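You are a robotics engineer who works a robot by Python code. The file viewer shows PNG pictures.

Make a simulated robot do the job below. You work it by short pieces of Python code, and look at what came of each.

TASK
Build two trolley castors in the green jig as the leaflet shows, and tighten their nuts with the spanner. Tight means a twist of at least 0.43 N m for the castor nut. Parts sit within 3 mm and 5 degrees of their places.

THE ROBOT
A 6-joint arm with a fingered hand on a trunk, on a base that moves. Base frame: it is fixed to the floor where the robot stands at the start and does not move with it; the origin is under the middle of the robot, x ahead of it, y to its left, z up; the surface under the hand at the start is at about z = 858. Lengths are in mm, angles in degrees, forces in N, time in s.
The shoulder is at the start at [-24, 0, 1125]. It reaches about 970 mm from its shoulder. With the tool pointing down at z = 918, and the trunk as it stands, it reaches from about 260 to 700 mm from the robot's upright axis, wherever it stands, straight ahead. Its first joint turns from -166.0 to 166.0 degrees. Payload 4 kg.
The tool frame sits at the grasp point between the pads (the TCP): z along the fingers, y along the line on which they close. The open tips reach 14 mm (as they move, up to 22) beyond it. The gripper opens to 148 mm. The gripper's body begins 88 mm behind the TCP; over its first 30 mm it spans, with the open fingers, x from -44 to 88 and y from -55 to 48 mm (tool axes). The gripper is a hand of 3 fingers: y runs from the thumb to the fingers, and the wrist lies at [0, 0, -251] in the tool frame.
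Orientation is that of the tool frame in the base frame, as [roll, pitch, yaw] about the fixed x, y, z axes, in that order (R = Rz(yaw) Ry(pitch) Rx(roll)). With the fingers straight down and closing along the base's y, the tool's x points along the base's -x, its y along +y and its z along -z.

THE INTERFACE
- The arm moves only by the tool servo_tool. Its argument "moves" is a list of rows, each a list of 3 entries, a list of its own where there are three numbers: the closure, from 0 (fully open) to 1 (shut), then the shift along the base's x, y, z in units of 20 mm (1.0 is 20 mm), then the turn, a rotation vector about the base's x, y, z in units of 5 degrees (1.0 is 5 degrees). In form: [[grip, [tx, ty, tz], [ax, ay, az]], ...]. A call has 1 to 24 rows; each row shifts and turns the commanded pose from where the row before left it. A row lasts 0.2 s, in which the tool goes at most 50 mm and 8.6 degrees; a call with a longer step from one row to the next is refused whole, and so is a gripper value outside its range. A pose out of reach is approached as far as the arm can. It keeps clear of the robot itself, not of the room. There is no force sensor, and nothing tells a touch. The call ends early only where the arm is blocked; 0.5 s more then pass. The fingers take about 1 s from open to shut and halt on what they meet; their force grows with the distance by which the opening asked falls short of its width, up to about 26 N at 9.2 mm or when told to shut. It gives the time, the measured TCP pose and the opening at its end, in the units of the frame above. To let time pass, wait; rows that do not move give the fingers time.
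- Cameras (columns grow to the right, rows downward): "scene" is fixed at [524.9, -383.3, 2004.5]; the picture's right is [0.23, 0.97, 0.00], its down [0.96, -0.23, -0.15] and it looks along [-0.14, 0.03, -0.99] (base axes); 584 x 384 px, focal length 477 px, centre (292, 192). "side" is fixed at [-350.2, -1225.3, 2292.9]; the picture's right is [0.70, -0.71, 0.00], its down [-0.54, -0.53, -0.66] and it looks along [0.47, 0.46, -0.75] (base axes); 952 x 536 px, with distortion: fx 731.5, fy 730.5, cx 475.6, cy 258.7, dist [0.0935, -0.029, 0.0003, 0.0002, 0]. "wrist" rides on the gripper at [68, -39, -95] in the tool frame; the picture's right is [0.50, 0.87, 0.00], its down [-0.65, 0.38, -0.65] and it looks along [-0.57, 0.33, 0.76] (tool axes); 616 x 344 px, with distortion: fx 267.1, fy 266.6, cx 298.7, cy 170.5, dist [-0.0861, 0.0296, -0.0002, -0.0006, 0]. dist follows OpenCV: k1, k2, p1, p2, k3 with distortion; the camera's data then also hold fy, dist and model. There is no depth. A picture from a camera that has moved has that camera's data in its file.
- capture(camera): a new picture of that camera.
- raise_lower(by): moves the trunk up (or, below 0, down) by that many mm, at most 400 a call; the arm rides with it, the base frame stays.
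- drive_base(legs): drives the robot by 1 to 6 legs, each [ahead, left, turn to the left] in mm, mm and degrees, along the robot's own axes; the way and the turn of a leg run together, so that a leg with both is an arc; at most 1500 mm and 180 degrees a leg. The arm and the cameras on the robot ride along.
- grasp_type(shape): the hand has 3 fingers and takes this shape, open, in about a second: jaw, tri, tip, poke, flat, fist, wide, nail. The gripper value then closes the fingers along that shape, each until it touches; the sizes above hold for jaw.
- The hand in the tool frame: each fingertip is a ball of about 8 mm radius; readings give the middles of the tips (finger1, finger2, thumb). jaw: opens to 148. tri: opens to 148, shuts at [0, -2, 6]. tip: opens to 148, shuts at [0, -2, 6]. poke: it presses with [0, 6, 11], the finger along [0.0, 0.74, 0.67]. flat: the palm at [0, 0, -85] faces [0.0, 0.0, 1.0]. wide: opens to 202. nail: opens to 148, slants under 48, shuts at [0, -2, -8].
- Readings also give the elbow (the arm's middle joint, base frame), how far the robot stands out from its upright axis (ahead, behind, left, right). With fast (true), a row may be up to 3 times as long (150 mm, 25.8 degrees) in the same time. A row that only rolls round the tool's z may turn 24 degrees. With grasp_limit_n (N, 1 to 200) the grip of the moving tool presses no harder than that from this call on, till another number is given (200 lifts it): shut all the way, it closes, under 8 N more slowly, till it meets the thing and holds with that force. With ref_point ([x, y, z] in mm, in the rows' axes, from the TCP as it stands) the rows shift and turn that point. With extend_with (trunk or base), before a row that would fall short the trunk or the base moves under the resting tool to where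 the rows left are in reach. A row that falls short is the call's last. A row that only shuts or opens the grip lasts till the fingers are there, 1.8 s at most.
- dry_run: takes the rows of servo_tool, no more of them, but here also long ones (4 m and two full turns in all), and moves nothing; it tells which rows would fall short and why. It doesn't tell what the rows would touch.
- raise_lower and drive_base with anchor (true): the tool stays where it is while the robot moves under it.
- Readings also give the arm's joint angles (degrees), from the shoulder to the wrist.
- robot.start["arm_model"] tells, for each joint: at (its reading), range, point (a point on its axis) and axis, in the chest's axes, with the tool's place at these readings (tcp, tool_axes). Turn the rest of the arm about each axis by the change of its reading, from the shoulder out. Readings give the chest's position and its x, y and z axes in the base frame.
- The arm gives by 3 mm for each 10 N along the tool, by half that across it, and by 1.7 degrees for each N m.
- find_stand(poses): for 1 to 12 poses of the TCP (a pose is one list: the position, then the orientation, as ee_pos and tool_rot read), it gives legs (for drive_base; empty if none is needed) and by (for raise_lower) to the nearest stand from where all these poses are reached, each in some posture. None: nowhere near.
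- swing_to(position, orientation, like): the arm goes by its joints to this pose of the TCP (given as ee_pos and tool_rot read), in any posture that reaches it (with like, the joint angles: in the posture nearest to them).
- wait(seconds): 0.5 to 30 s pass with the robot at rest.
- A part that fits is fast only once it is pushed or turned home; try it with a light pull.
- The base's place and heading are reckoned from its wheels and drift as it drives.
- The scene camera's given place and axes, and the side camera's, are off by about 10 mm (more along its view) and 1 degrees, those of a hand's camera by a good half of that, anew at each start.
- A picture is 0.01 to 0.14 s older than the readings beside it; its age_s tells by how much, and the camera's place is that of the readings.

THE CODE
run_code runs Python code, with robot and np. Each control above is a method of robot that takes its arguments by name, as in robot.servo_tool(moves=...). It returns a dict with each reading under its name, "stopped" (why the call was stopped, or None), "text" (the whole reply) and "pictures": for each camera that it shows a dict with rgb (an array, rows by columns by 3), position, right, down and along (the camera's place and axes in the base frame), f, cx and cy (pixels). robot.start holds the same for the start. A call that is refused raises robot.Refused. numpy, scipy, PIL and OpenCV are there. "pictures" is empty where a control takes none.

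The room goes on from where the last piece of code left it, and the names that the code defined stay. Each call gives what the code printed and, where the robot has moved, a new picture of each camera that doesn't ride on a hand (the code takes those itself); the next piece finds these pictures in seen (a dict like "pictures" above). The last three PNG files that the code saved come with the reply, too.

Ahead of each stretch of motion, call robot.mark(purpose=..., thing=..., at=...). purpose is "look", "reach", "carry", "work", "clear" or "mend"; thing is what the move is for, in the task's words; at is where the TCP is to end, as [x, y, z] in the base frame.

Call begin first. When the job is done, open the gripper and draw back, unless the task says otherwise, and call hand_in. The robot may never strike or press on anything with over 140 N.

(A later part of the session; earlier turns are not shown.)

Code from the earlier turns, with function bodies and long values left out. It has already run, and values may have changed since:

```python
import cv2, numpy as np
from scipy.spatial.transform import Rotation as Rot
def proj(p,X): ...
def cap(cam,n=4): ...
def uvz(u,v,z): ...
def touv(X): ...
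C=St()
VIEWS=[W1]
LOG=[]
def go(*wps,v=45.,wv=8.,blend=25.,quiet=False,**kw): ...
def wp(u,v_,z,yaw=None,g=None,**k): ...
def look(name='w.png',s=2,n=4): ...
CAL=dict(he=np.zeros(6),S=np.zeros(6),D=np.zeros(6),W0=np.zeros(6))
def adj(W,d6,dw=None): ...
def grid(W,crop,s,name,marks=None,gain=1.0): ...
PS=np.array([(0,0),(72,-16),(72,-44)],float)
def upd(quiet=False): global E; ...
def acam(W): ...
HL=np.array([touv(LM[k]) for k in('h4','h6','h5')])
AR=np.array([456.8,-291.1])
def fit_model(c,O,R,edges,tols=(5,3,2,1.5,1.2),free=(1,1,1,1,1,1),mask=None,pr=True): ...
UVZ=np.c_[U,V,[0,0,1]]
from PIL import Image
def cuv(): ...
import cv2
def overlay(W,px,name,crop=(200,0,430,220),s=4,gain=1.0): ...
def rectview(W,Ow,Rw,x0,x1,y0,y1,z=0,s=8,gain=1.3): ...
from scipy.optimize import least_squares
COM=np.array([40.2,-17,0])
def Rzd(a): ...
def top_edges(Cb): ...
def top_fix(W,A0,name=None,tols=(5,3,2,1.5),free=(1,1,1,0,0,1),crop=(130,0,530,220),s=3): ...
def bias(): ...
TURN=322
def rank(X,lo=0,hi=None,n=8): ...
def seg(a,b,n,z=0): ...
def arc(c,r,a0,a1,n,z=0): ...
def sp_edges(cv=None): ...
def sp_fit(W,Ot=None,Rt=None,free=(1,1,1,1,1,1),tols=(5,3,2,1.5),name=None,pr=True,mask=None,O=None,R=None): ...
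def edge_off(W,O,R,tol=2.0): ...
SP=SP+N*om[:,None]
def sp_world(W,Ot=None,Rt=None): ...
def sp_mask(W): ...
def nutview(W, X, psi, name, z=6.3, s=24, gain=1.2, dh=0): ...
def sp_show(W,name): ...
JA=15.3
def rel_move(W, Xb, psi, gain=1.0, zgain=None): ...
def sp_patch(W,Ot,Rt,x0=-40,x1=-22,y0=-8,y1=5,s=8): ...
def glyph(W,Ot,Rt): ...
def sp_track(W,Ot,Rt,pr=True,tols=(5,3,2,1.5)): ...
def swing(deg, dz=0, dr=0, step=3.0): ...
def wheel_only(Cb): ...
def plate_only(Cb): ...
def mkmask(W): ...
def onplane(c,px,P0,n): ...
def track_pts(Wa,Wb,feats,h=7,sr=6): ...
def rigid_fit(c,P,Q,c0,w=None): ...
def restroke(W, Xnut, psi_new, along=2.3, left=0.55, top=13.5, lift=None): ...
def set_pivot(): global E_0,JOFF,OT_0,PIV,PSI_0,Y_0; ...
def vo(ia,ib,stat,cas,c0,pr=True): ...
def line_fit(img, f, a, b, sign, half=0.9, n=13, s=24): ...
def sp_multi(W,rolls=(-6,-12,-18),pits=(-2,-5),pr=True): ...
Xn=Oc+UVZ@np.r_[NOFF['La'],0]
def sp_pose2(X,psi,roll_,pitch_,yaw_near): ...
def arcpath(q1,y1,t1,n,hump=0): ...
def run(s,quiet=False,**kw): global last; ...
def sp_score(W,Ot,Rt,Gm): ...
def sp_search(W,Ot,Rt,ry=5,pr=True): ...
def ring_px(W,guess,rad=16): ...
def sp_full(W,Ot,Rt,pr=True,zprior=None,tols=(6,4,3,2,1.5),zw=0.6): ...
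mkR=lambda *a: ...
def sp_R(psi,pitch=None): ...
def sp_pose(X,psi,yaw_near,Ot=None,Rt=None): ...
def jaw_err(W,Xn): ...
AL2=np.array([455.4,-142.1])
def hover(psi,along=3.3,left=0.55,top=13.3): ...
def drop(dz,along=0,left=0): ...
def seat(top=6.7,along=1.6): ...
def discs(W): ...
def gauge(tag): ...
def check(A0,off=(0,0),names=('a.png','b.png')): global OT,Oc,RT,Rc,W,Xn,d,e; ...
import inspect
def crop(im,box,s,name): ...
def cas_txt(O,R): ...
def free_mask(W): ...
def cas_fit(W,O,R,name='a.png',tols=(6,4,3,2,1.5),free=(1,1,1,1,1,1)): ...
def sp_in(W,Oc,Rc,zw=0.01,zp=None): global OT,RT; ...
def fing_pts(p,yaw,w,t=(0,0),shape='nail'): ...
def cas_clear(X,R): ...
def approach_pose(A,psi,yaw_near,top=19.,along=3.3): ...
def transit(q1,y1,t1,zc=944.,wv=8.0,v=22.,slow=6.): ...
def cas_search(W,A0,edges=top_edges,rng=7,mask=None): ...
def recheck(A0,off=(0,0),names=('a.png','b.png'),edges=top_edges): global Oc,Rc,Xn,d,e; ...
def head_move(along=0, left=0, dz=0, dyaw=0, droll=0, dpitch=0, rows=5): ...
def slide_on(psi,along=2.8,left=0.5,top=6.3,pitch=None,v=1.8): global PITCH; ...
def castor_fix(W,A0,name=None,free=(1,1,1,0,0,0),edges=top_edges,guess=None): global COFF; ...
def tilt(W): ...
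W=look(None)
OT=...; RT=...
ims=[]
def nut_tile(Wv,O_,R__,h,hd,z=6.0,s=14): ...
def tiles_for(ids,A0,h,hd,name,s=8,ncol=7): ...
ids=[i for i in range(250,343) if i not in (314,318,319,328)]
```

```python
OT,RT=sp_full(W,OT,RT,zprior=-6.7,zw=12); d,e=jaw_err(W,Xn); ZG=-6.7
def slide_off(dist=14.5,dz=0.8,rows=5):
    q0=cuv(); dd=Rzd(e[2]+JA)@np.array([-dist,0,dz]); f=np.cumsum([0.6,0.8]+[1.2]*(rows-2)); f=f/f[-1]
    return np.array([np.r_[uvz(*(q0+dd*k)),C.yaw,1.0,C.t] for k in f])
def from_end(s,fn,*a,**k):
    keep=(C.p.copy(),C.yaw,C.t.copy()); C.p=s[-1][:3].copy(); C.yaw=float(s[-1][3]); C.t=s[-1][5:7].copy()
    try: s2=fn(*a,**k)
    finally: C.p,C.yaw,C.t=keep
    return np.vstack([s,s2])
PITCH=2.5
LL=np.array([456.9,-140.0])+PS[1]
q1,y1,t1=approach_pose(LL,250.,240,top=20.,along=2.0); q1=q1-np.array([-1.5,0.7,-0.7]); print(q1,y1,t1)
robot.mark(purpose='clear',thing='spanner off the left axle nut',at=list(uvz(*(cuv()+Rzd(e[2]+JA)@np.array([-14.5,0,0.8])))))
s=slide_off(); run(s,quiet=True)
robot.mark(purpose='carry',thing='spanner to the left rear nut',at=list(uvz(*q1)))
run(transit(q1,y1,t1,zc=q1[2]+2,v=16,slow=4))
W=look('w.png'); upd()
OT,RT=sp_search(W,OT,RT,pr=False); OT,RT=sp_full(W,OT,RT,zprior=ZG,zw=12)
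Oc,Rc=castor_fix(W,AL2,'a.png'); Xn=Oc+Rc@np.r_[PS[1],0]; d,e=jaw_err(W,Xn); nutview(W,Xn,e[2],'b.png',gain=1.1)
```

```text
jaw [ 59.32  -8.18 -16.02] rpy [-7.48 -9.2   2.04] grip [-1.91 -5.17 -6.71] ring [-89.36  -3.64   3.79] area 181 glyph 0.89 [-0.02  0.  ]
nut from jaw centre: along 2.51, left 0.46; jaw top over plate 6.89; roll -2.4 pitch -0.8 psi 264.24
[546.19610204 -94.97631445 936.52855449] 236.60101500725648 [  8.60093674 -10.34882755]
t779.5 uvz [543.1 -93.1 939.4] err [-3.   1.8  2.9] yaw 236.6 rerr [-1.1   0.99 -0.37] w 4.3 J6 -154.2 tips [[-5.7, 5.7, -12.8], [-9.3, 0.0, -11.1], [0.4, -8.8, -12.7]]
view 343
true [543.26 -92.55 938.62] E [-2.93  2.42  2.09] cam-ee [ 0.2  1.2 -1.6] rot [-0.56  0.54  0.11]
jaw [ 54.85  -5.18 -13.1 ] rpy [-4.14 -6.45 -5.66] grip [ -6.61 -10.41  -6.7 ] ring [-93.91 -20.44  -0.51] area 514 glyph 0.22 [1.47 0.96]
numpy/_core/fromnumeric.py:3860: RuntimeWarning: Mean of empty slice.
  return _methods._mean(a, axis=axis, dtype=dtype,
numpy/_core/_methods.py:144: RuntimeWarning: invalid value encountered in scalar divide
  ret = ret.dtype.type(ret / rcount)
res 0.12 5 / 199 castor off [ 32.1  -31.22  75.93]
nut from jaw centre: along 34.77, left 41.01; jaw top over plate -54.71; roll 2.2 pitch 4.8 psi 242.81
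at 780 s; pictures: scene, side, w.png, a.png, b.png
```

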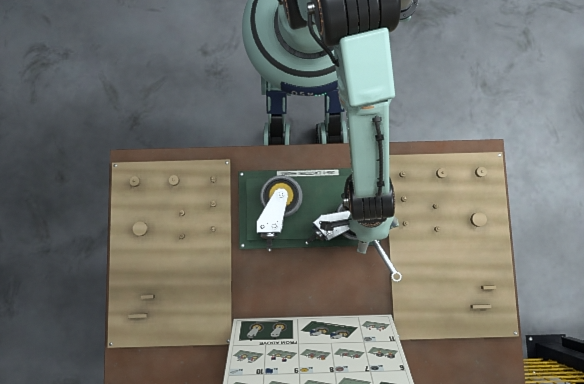

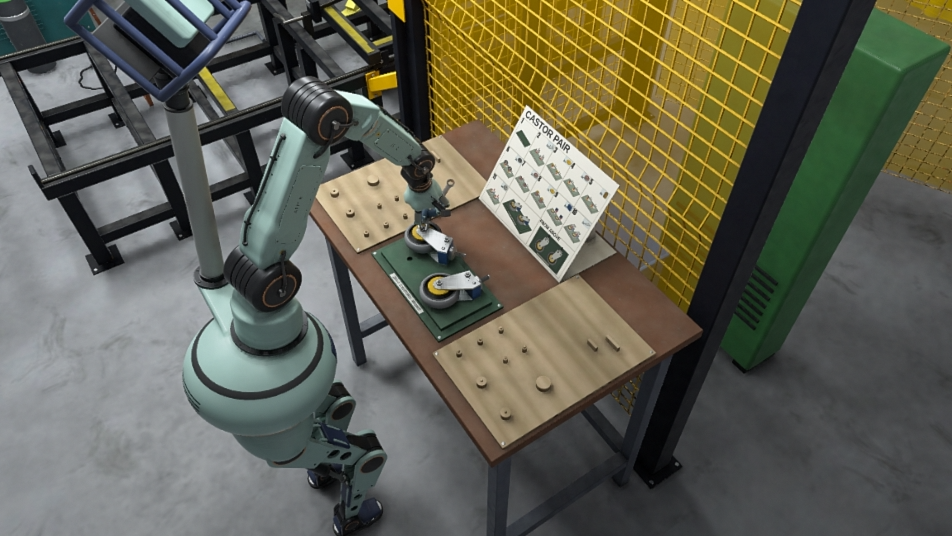

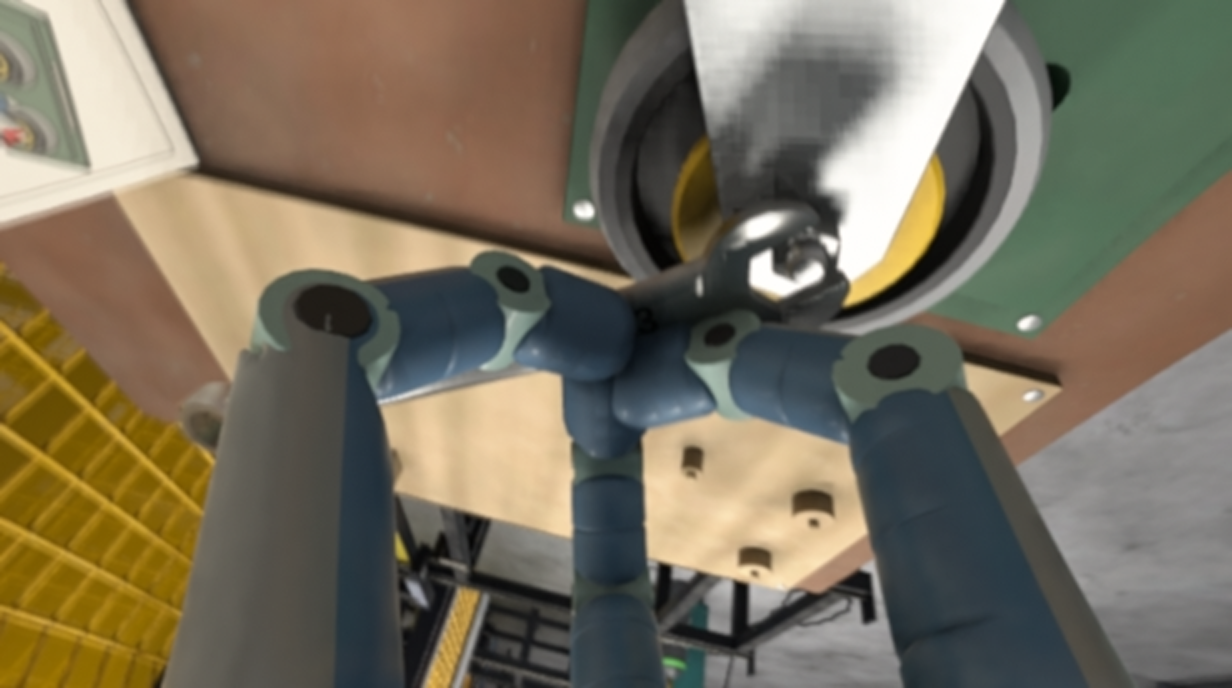

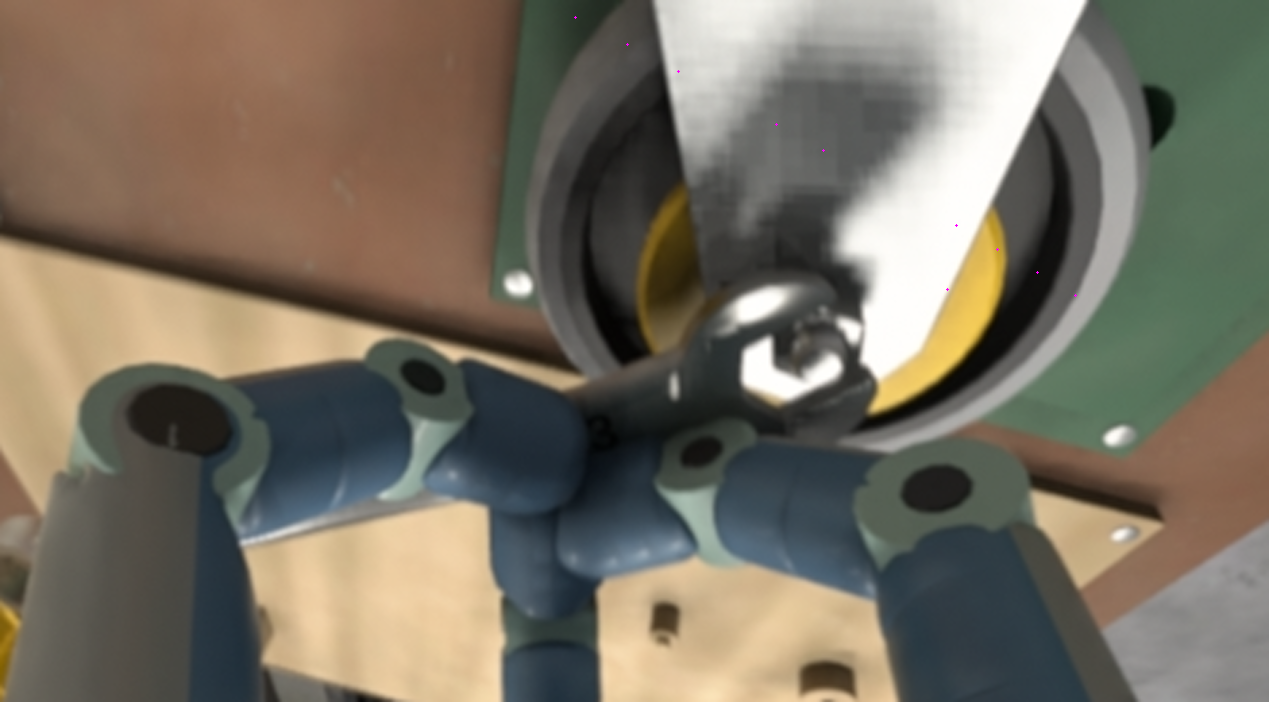

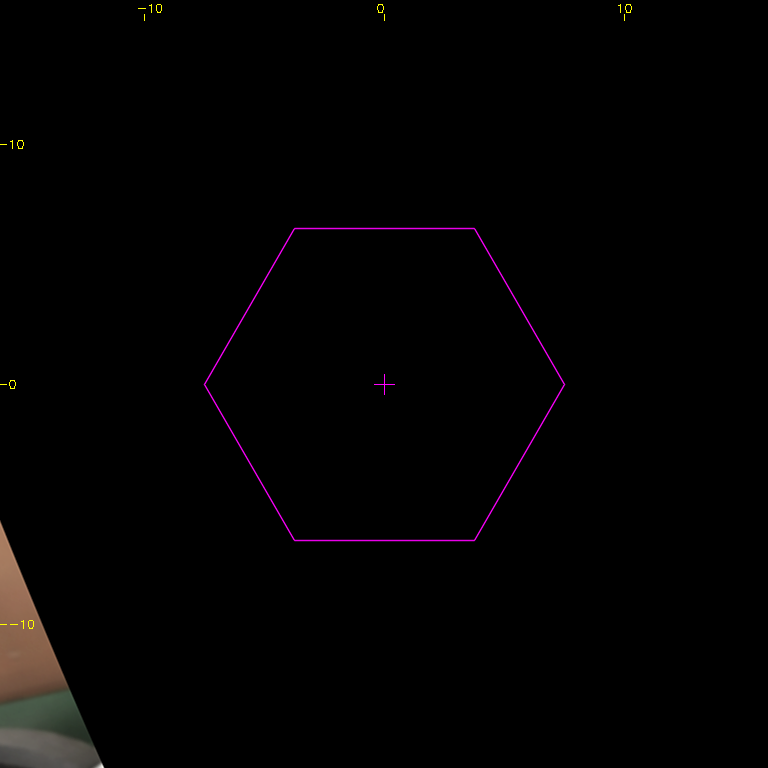

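```python
S1=cap('scene',6); S2=cap('side',6); W343=VIEWS[343]
grid(S1,(290,160,420,290),8,'a.png'); grid(S2,(385,165,485,280),9,'b.png'); grid(W343,(290,0,540,190),5,'c.png',gain=1.3)
for l in LOG[-2:]: print(touv(l[0]).round(1),l[1],touv(l[3]['ee_pos']).round(1),l[3]['width'],l[3]['fingertips'])
```

```text
[456.9 -62.1 920.7] 250.7566187892789 [455.9 -61.6 918.6] 12.6 [[3.7, 4.6, -9.8], [-9.8, 7.8, -10.2], [-0.5, -17.9, -8.9]]
[546.2 -95.  936.5] 236.60101500725648 [543.1 -93.1 939.4] 4.3 [[-5.7, 5.7, -12.8], [-9.3, 0.0, -11.1], [0.4, -8.8, -12.7]]
at 780 s; pictures: a.png, b.png, c.png
```

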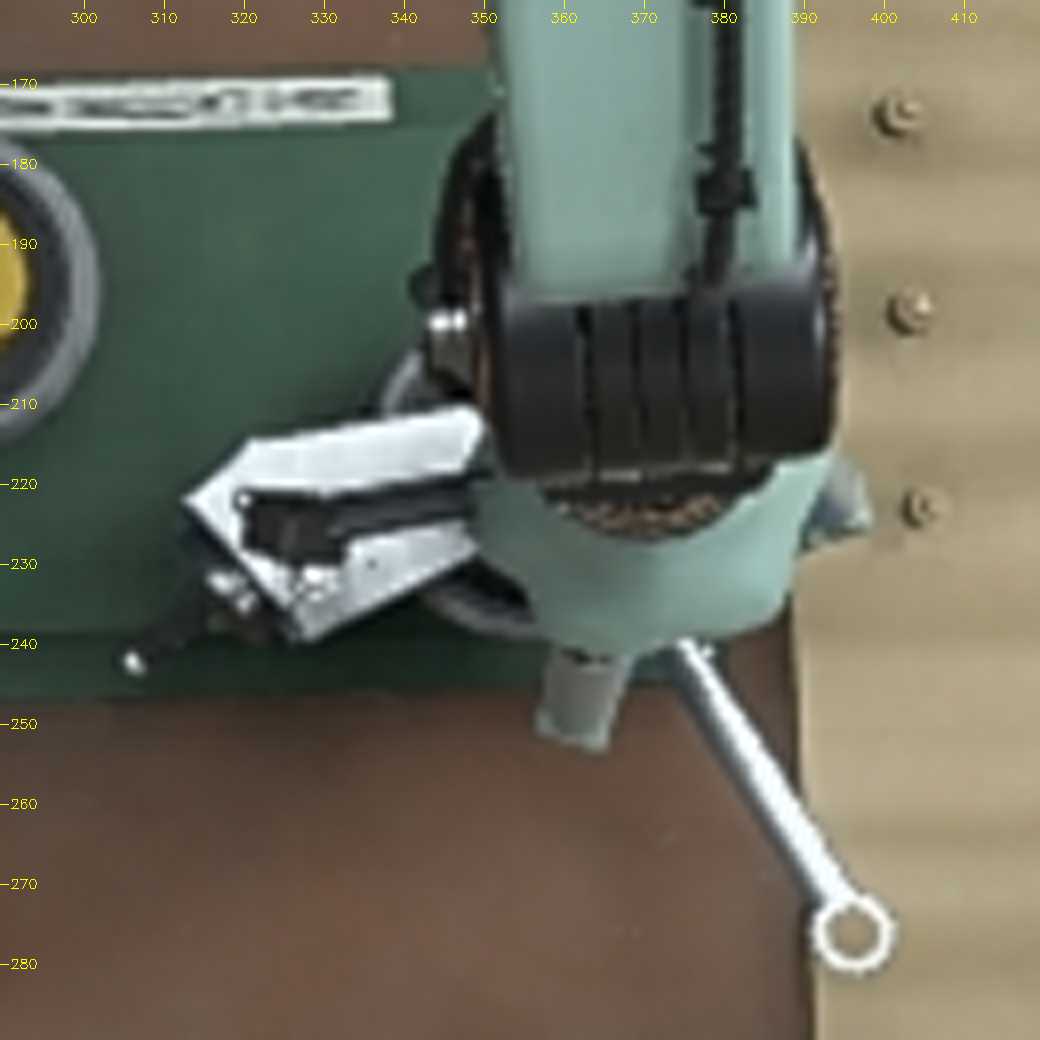

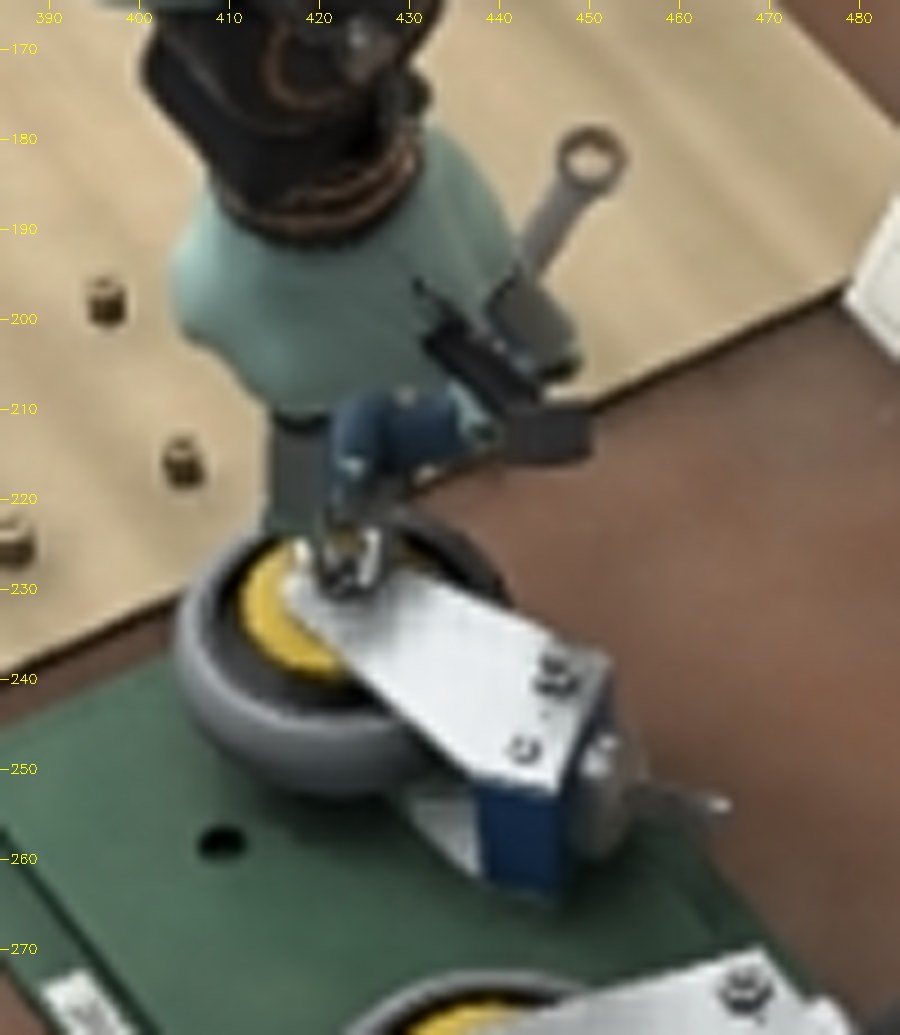

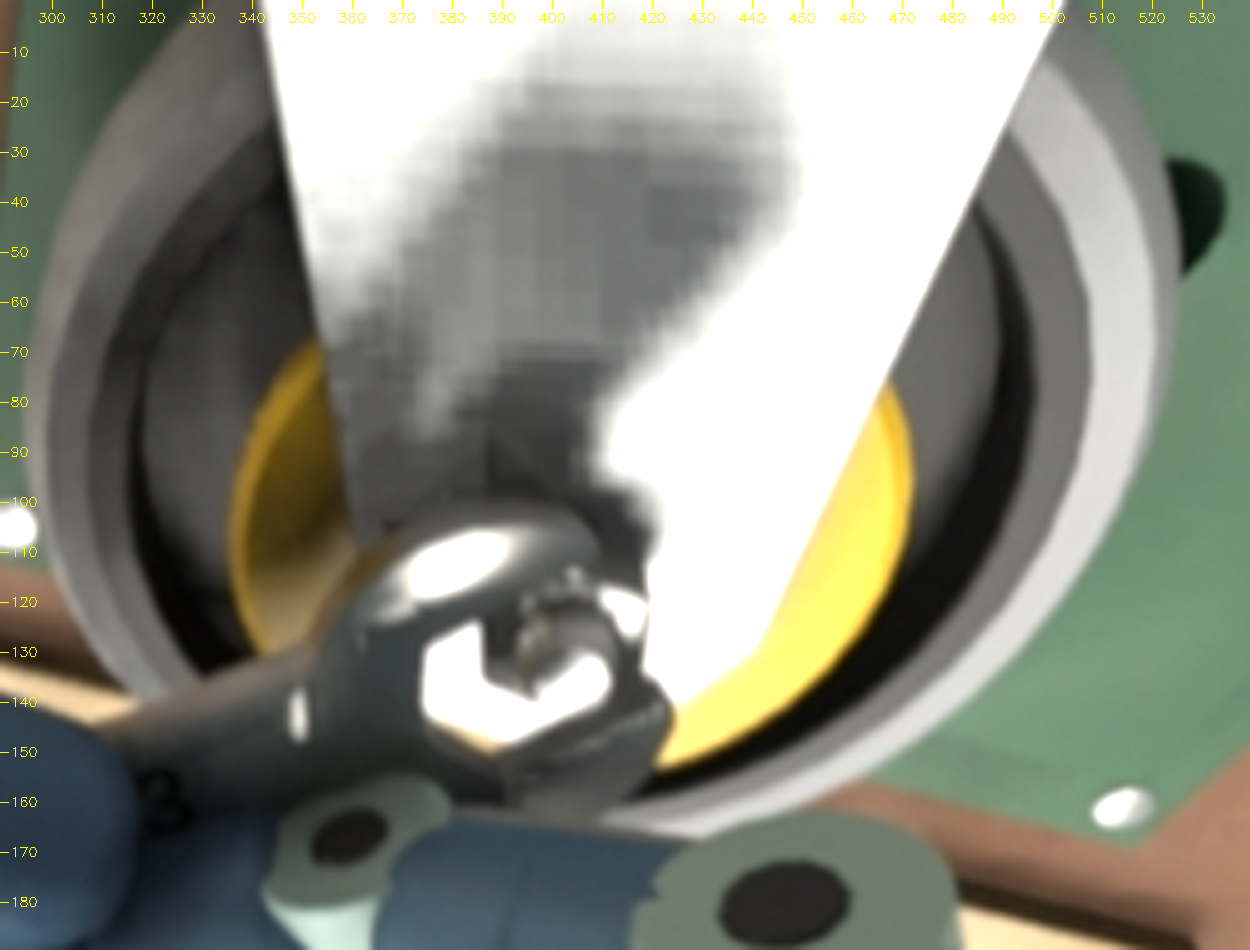

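```python
c_,p_,R_=acam(W343); cs=adj(S1,CAL['S']); cd=adj(S2,CAL['D'])
obs=[(cd,[0,0,10.8],(423.5,226)),(cd,[72,-16,10.8],(446.5,238.5)),(cd,[72,-44,0],(442.8,248)),(cd,[84,-56,0],(446.8,252.5)),(cd,[60,-56,0],(437.5,251)),(cd,[84,-4,0],(451,236.5)),
     (cs,[84,-56,0],(312.3,222)),(cs,[84,-4,0],(327.3,239.3)),(cs,[60,-56,0],(320.5,214.7)),(c_,[0,0,10.8],(405,135))]
def f(x):
    R=UVZ@Rot.from_euler('xyz',x[3:],degrees=True).as_matrix(); O=uvz(*x[:3])
    return np.concatenate([proj(c,O+R@np.array(p,float))-np.array(q) for c,p,q in obs])
r=least_squares(f,[515,-112,926,0,0,-52]); print(r.x.round(1),r.fun.round(1))
O=uvz(*r.x[:3]); R=UVZ@Rot.from_euler('xyz',r.x[3:],degrees=True).as_matrix()
mk=lambda px:(px[:,1]<150)&~((px[:,1]>98)&(px[:,0]<425))
Oc,Rc,px=fit_model(c_,O,R,top_edges,(10,7,5,3,2,1.5),mask=mk); cas_txt(Oc,Rc)
holes=np.array([uvz(h[0]+7*np.cos(x),h[1]+7*np.sin(x),869.8) for h in HL for x in np.radians(np.arange(0,360,20))])
overlay(W343,[px,proj(c_,holes)],'c.png',(280,0,550,200),4.5)
for cc_,nm,bx in ((cs,'a.png',(290,160,420,290)),(cd,'b.png',(385,165,485,280))):
    overlay(cc_,[proj(cc_,Oc+top_edges(Rc.T@(np.array(cc_['position'])-Oc))[0]@Rc.T),proj(cc_,holes)],nm,bx,8)
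obr=[(cs,(396,276)),(cd,(450.2,182)),(c_,(101,208))]
r=least_squares(lambda X:np.concatenate([proj(c,uvz(*X))-np.array(q) for c,q in obr]),[640,-40,960]); print('ring',r.x.round(1),r.fun.round(1)); RING=r.x
```

```text
[ 5.143e+02 -1.194e+02  9.300e+02  6.100e+00 -1.000e-01 -5.210e+01] [-1.1 -0.1  0.1 -1.3  0.4  0.2 -0.8  0.5 -0.4 -0.2  1.9  0.7  0.2 -0.2
  0.   0.   0.1  0.4  0.1 -0.1]
res 0.15 66 / 205
top [ 512.95 -118.29  927.73] rpy [ 2.100e+00 -4.000e-02 -5.091e+01] feet [[514.4, -117.2, 877.4], [547.4, -183.1, 876.8], [525.7, -200.8, 875.8]]
ring [647.3 -47.9 968.4] [-0.5  0.5  1.1  0.1  0.3  0.3]
at 780 s; pictures: c.png, a.png, b.png
```

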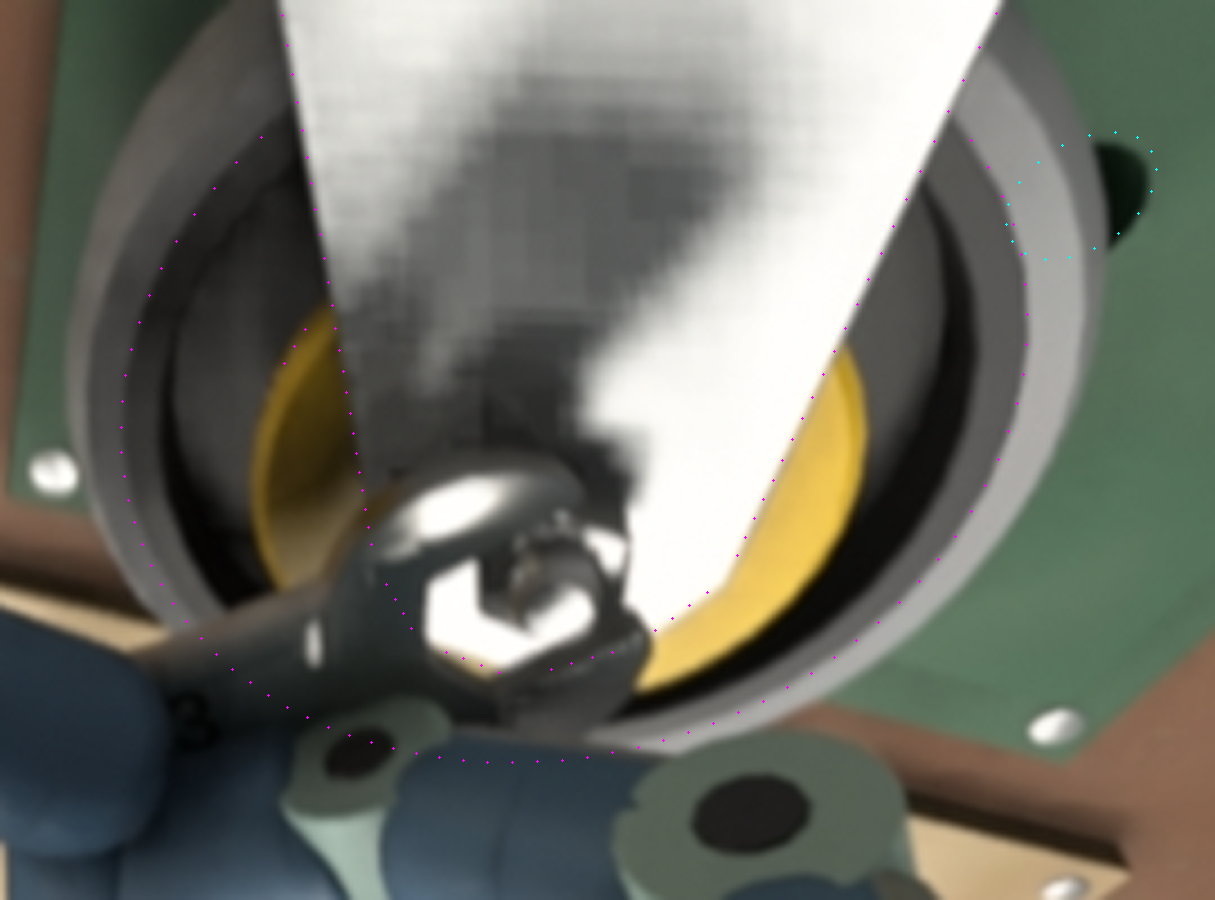

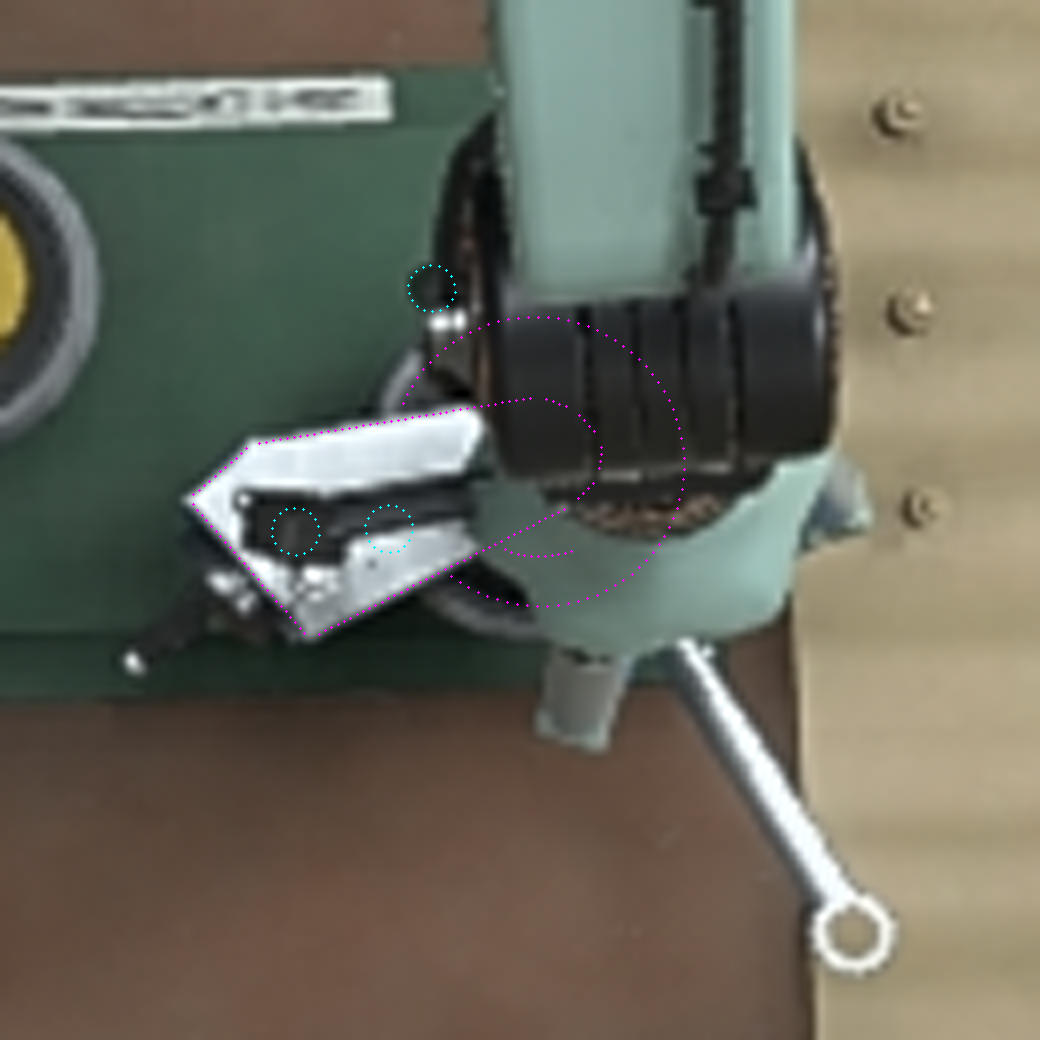

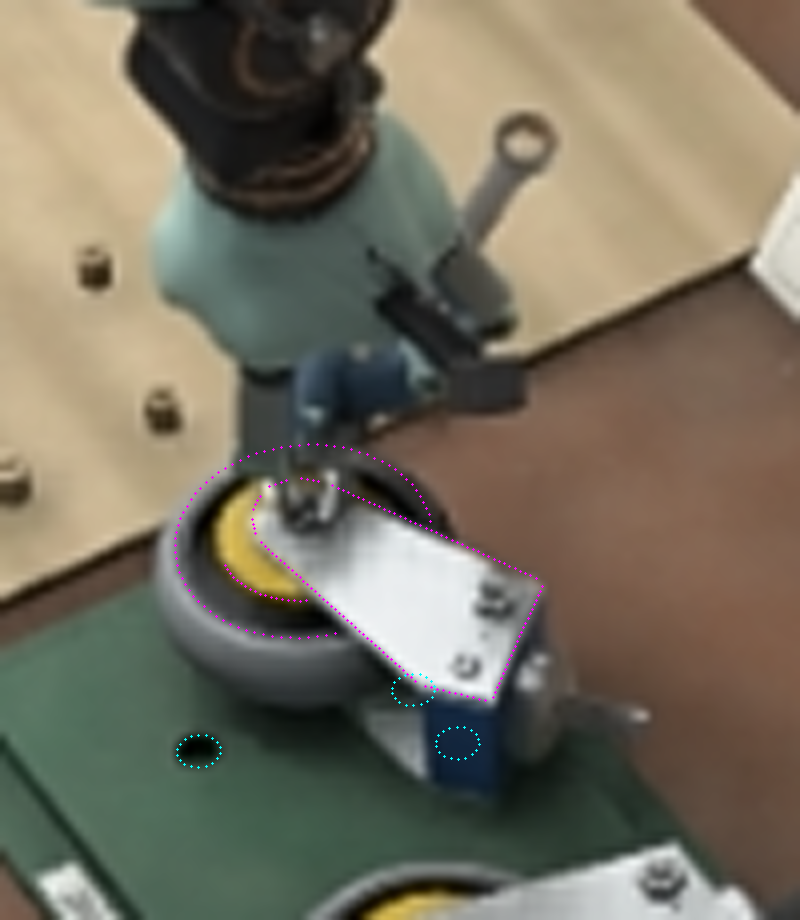

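```python
grid(W343,(300,90,440,180),9,'a.png',gain=2.0); grid(W343,(60,150,300,250),5,'b.png',gain=1.5)
def mkpose(x): return uvz(*x[:3]),UVZ@Rot.from_euler('xyz',x[3:],degrees=True).as_matrix()
obs=[(c_,[-5.6,6.45,0],(374,129),1),(c_,[-1.9,-7.3,0],(390,153),1),(c_,[11.3,-3.6,0],(423,143),1),(c_,[7.2,9.9,0],(408,113),.5),(c_,[-31,-1.5,0],(322,163),.5),(c_,[-150,.2,4.3],(101,208),1),(cs,[-150,.2,4.3],(396,276),2),(cd,[-150,.2,4.3],(450.2,182),2)]
def f(x):
    O,R=mkpose(x); return np.concatenate([(proj(c,O+R@np.array(p,float))-np.array(q))*w_ for c,p,q,w_ in obs])
r=least_squares(f,[517,-116,936,0,11,208]); print(r.x.round(1),r.fun.round(1)); Os,Rs=mkpose(r.x)
print('in castor',(Rc.T@(Os-Oc)).round(1),Rot.from_matrix(Rc.T@Rs@Rzd(JA)).as_euler('xyz',degrees=True).round(1),'nut in jaws',((Rs@Rzd(JA)).T@(Oc+Rc@[0,0,4]-Os)).round(1))
for x in (-20,-30,-40,-50,-60,-70,-80): print(x,(R_.T@(Os+Rs@[x,-1,-2]-p_)).round(1))
for t_ in W343['r']['fingertips']: print('tip in spanner frame',(Rs.T@(p_+R_@np.array(t_)-Os)).round(1))
overlay(W343,[proj(c_,Os+SP@Rs.T)],'c.png',(60,80,450,250),3.3,gain=1.5)
```

```text
[ 515.9 -114.4  938.1   -7.    10.1  207.3] [ 1.7  0.2 -0.4  2.5 -0.8 -2.   0.5  0.2 -2.1 -1.8  1.   1.  -0.8  0.6
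  1.7  0.2]
in castor [-1.2  5.1 10.1] [ -4.2   9.5 -86.3] nut in jaws [ 6.1  1.2 -5.1]
-20 [13.9  4.9 -4.4]
-30 [ 6.4 -1.7 -4. ]
-40 [-1.2 -8.2 -3.6]
-50 [ -8.7 -14.8  -3.2]
-60 [-16.2 -21.3  -2.8]
-70 [-23.8 -27.9  -2.4]
-80 [-31.3 -34.5  -2.1]
tip in spanner frame [-33.9 -15.1   5.9]
tip in spanner frame [-40.5 -13.1   4.6]
tip in spanner frame [-38.8  -0.2   7.1]
at 780 s; pictures: a.png, b.png, c.png
```

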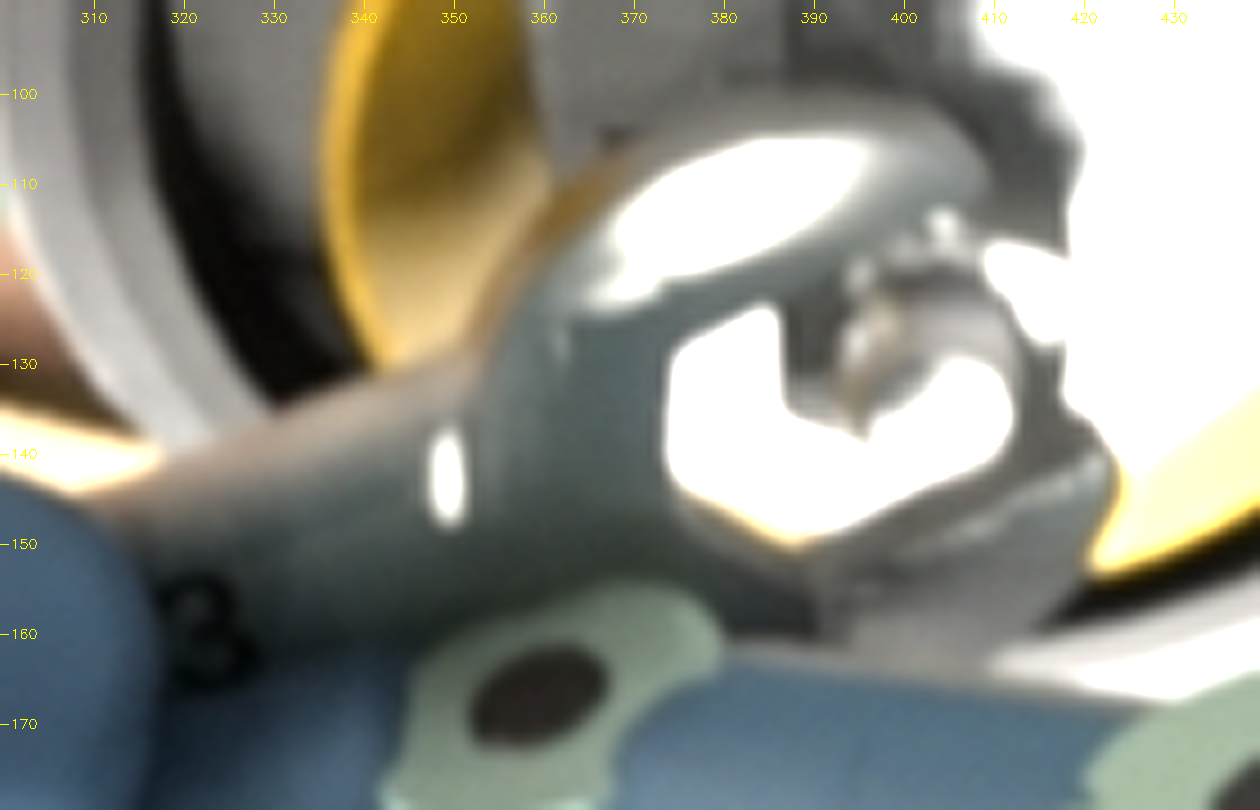

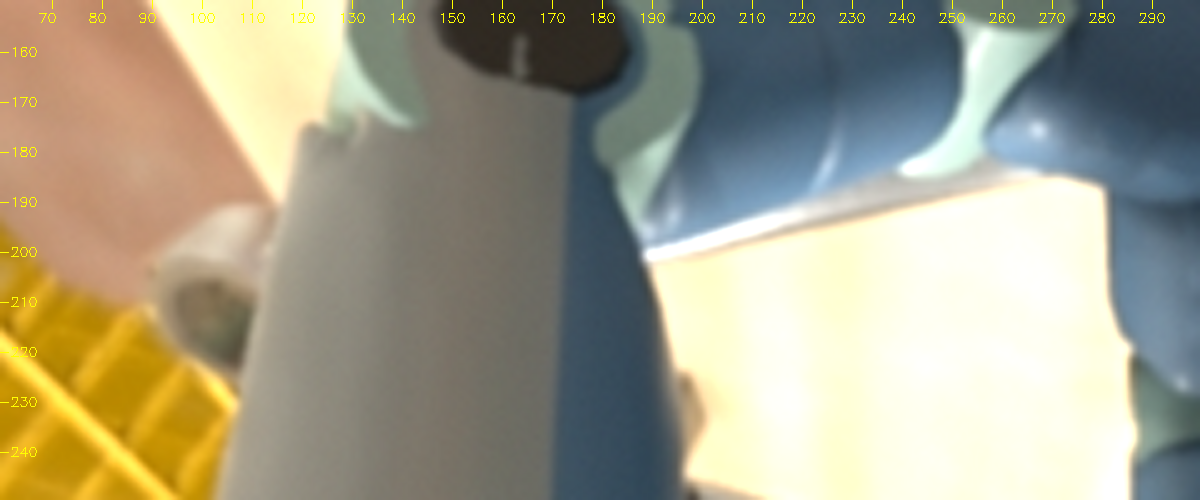

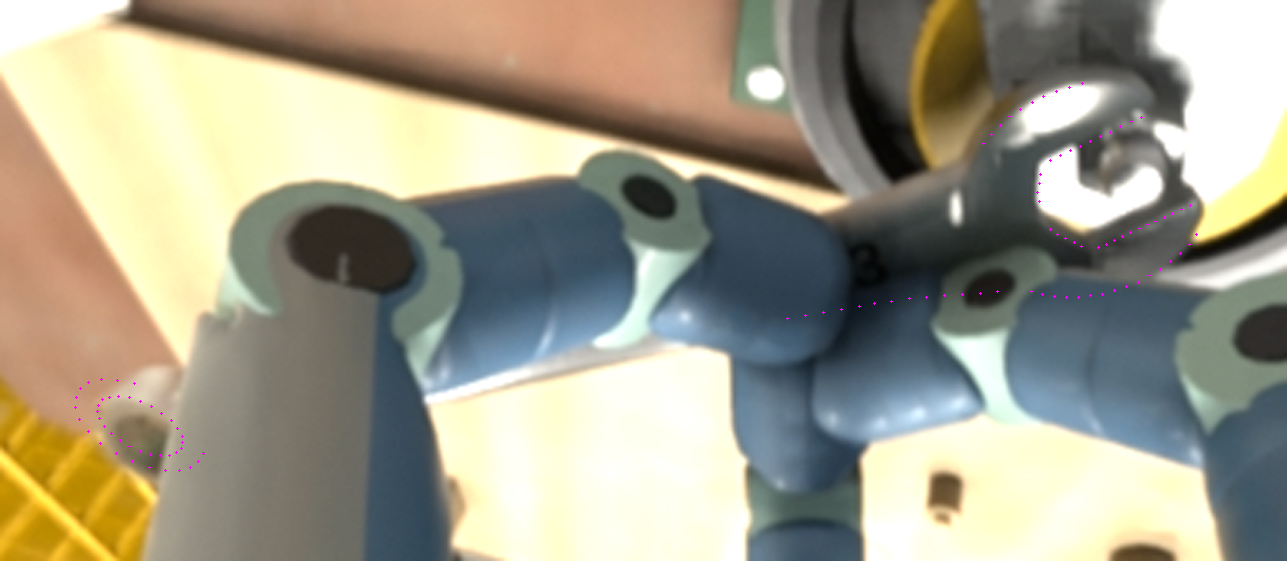

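```python
ax=-touv(Rs@Rzd(JA)@np.array([1.,0,0])); print(ax)
q=cuv()+3.0*ax
robot.mark(purpose='mend',thing='spanner, free it from the left axle nut',at=list(uvz(*q)))
go(wp(*q,C.yaw,1.0,v=1.0))
W=look(None); upd(); S1b=cap('scene',6); S2b=cap('side',6)
a=grid(W343,(80,60,460,250),3.4,None,gain=1.4); b=grid(W,(80,60,460,250),3.4,None,gain=1.4); Image.fromarray(np.vstack([a,b])).save('a.png')
def shift(A,B,x,y,h):
    f=lambda I:I['rgb'].astype(np.float32).mean(2)
    Ta=cv2.resize(f(A)[y-h:y+h+1,x-h:x+h+1],None,fx=8,fy=8,interpolation=cv2.INTER_CUBIC); Sb=cv2.resize(f(B)[y-h-8:y+h+9,x-h-8:x+h+9],None,fx=8,fy=8,interpolation=cv2.INTER_CUBIC)
    m=cv2.matchTemplate(Sb,Ta,cv2.TM_CCOEFF_NORMED); j,i=np.unravel_index(m.argmax(),m.shape); return (i-64)/8,(j-64)/8,round(float(m.max()),2)
print('ring scene',shift(S1,S1b,396,276,7),'side',shift(S2,S2b,450,182,6),'castor scene',shift(S1,S1b,316,226,8),'side',shift(S2,S2b,444,248,8))
print('wrist: head',shift(W343,W,370,135,14),'wheel',shift(W343,W,470,120,14),'screw',shift(W343,W,514,161,8))
```

```text
[0.718982   0.66529359 0.2011202 ]
t780.8 uvz [545.1 -92.1 939.8] err [-3.3  0.9  2.7] yaw 236.6 rerr [-0.34  0.48  0.29] w 0.0 J6 -157.2 tips [[-3.8, 5.6, -10.8], [-8.7, 0.1, -7.7], [0.4, -8.2, -10.1]]
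view 344
true [545.35 -91.96 939.41] E [-3.01  1.02  2.28] cam-ee [ 0.5  0.3 -0.8] rot [-0.39  0.45  0.34]
ring scene (np.float64(1.0), np.float64(0.25), 0.87) side (np.float64(-0.125), np.float64(1.125), 0.95) castor scene (np.float64(0.375), np.float64(0.375), 0.97) side (np.float64(0.125), np.float64(-0.375), 0.99)
wrist: head (np.float64(2.375), np.float64(0.375), 0.96) wheel (np.float64(3.5), np.float64(-0.125), 1.0) screw (np.float64(2.375), np.float64(0.25), 1.0)
at 781 s; pictures: scene, side, a.png
```

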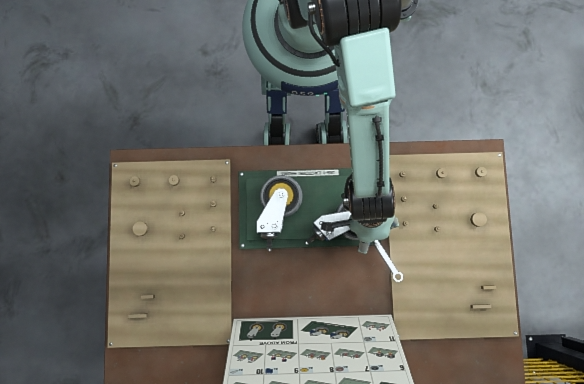

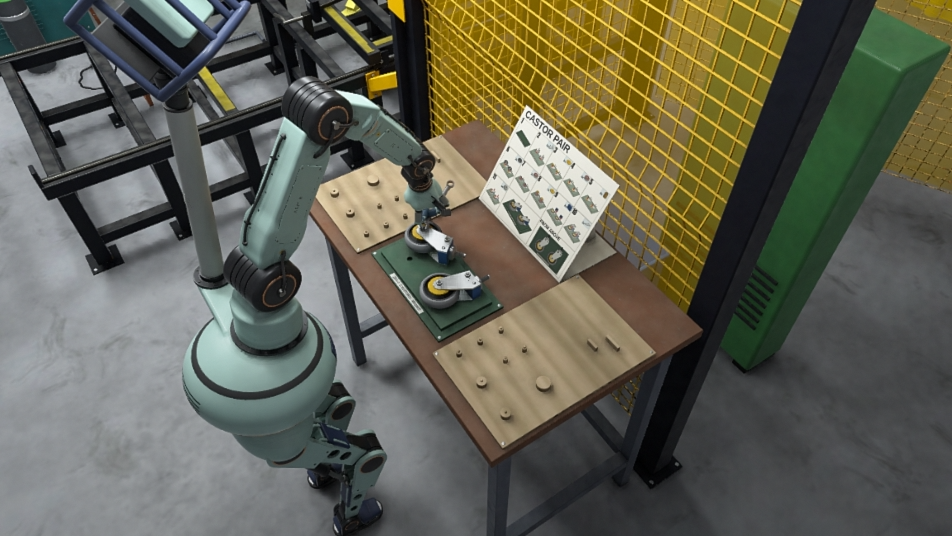

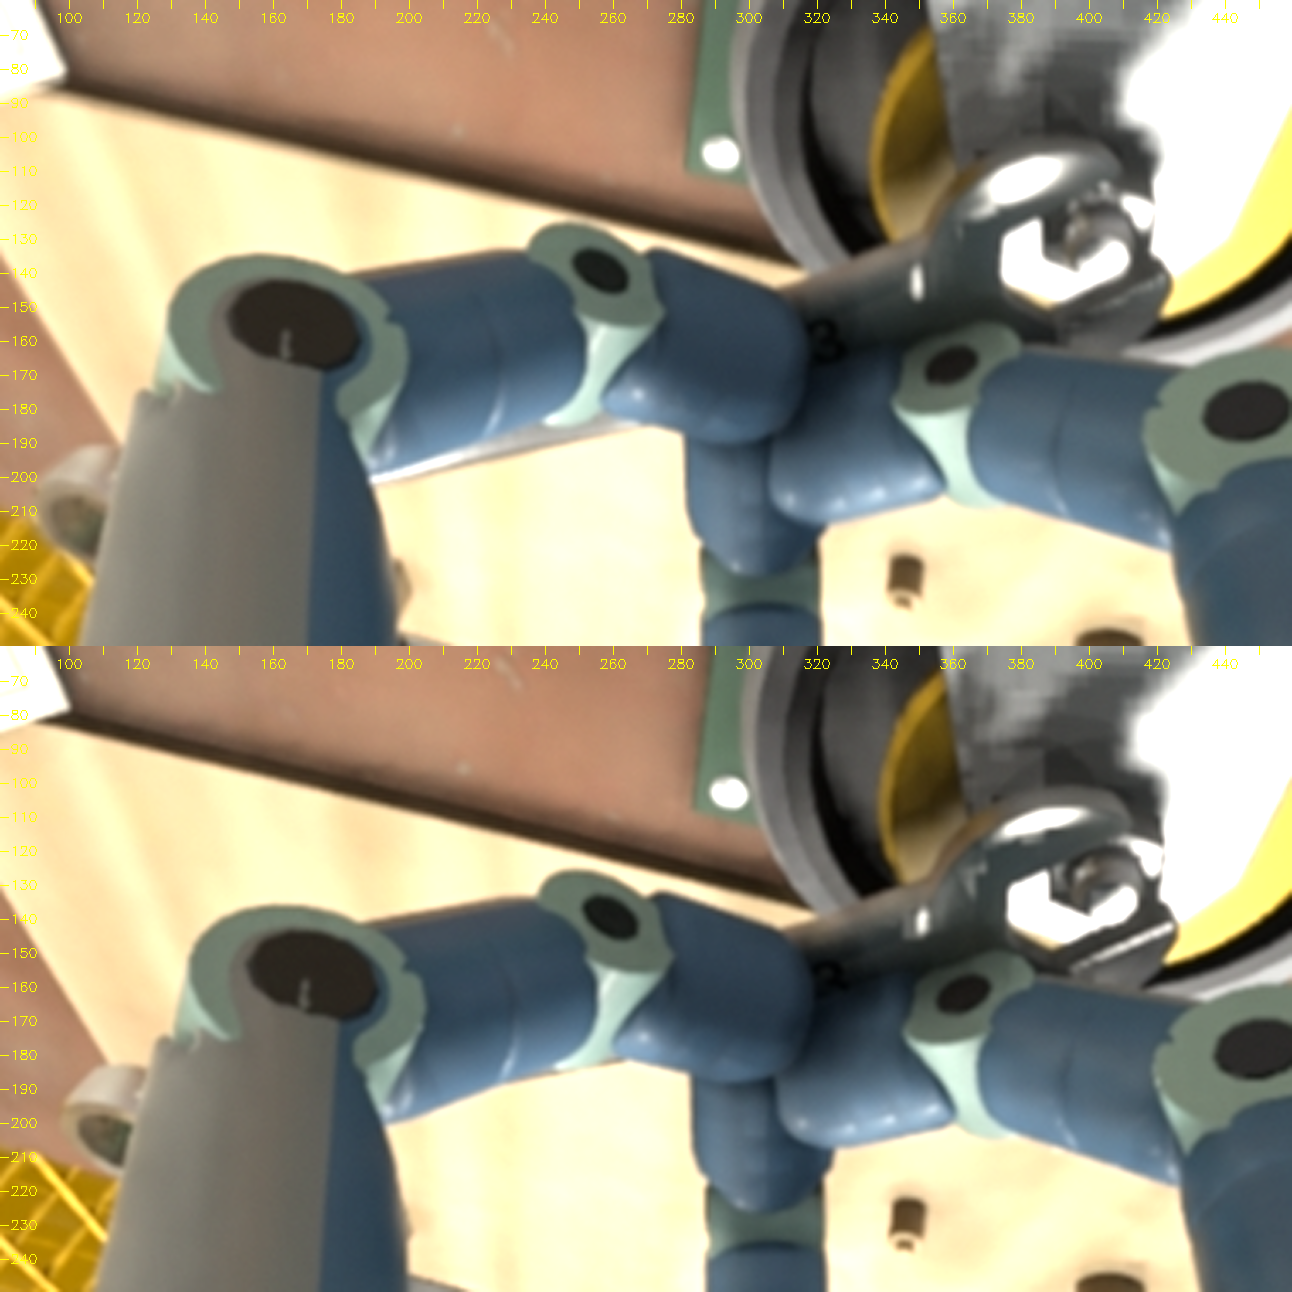

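```python
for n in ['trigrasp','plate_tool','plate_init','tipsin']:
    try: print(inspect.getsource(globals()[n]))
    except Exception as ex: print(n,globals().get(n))
print('COM',COM)
for i in range(0,262):
    r=VIEWS[i]['r']
    if r.get('width',0)>34 and VIEWS[i]['cmd'][2]>0.9 or (200<i<240): print(i,'t%.0f'%r['time'],r['shape'],'g%.2f'%VIEWS[i]['cmd'][2],touv(VIEWS[i]['cmd'][0]).round(0),'yaw %.0f'%VIEWS[i]['cmd'][1],r['width'],r['fingertips'])
```

```text
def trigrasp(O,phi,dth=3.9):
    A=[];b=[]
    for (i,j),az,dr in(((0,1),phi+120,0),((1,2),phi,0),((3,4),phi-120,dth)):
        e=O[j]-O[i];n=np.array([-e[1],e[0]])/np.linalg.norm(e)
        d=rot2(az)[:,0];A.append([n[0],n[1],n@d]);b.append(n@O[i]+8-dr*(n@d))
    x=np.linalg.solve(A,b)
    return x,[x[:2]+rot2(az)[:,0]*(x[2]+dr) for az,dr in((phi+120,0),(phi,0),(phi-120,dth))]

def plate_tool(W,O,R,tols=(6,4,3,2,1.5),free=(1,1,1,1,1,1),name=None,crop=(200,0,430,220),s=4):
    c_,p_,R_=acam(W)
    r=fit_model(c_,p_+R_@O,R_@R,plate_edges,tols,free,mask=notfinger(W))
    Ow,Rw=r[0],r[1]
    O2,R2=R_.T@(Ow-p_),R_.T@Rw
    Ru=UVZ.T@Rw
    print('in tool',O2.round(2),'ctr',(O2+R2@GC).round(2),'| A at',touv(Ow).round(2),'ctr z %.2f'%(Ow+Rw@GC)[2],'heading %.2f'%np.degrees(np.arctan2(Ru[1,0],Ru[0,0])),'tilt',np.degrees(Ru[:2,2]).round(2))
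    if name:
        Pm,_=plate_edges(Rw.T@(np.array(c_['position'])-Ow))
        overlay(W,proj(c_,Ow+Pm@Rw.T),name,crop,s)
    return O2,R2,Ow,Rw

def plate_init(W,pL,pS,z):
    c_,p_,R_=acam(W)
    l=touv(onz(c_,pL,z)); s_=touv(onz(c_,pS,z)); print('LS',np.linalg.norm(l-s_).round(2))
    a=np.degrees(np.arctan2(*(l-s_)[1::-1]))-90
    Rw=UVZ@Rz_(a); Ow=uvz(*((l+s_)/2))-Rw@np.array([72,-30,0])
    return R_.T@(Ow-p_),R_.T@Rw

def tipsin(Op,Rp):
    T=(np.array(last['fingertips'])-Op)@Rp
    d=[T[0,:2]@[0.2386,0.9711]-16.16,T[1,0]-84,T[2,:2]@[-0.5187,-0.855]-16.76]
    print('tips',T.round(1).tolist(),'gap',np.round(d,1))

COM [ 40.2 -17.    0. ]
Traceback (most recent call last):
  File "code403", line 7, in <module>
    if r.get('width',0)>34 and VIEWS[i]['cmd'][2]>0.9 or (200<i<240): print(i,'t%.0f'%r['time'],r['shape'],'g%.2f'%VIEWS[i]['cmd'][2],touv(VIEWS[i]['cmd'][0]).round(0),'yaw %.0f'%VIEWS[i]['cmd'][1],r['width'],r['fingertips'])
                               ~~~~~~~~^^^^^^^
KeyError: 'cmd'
at 781 s; pictures: none, as the robot has not moved
```

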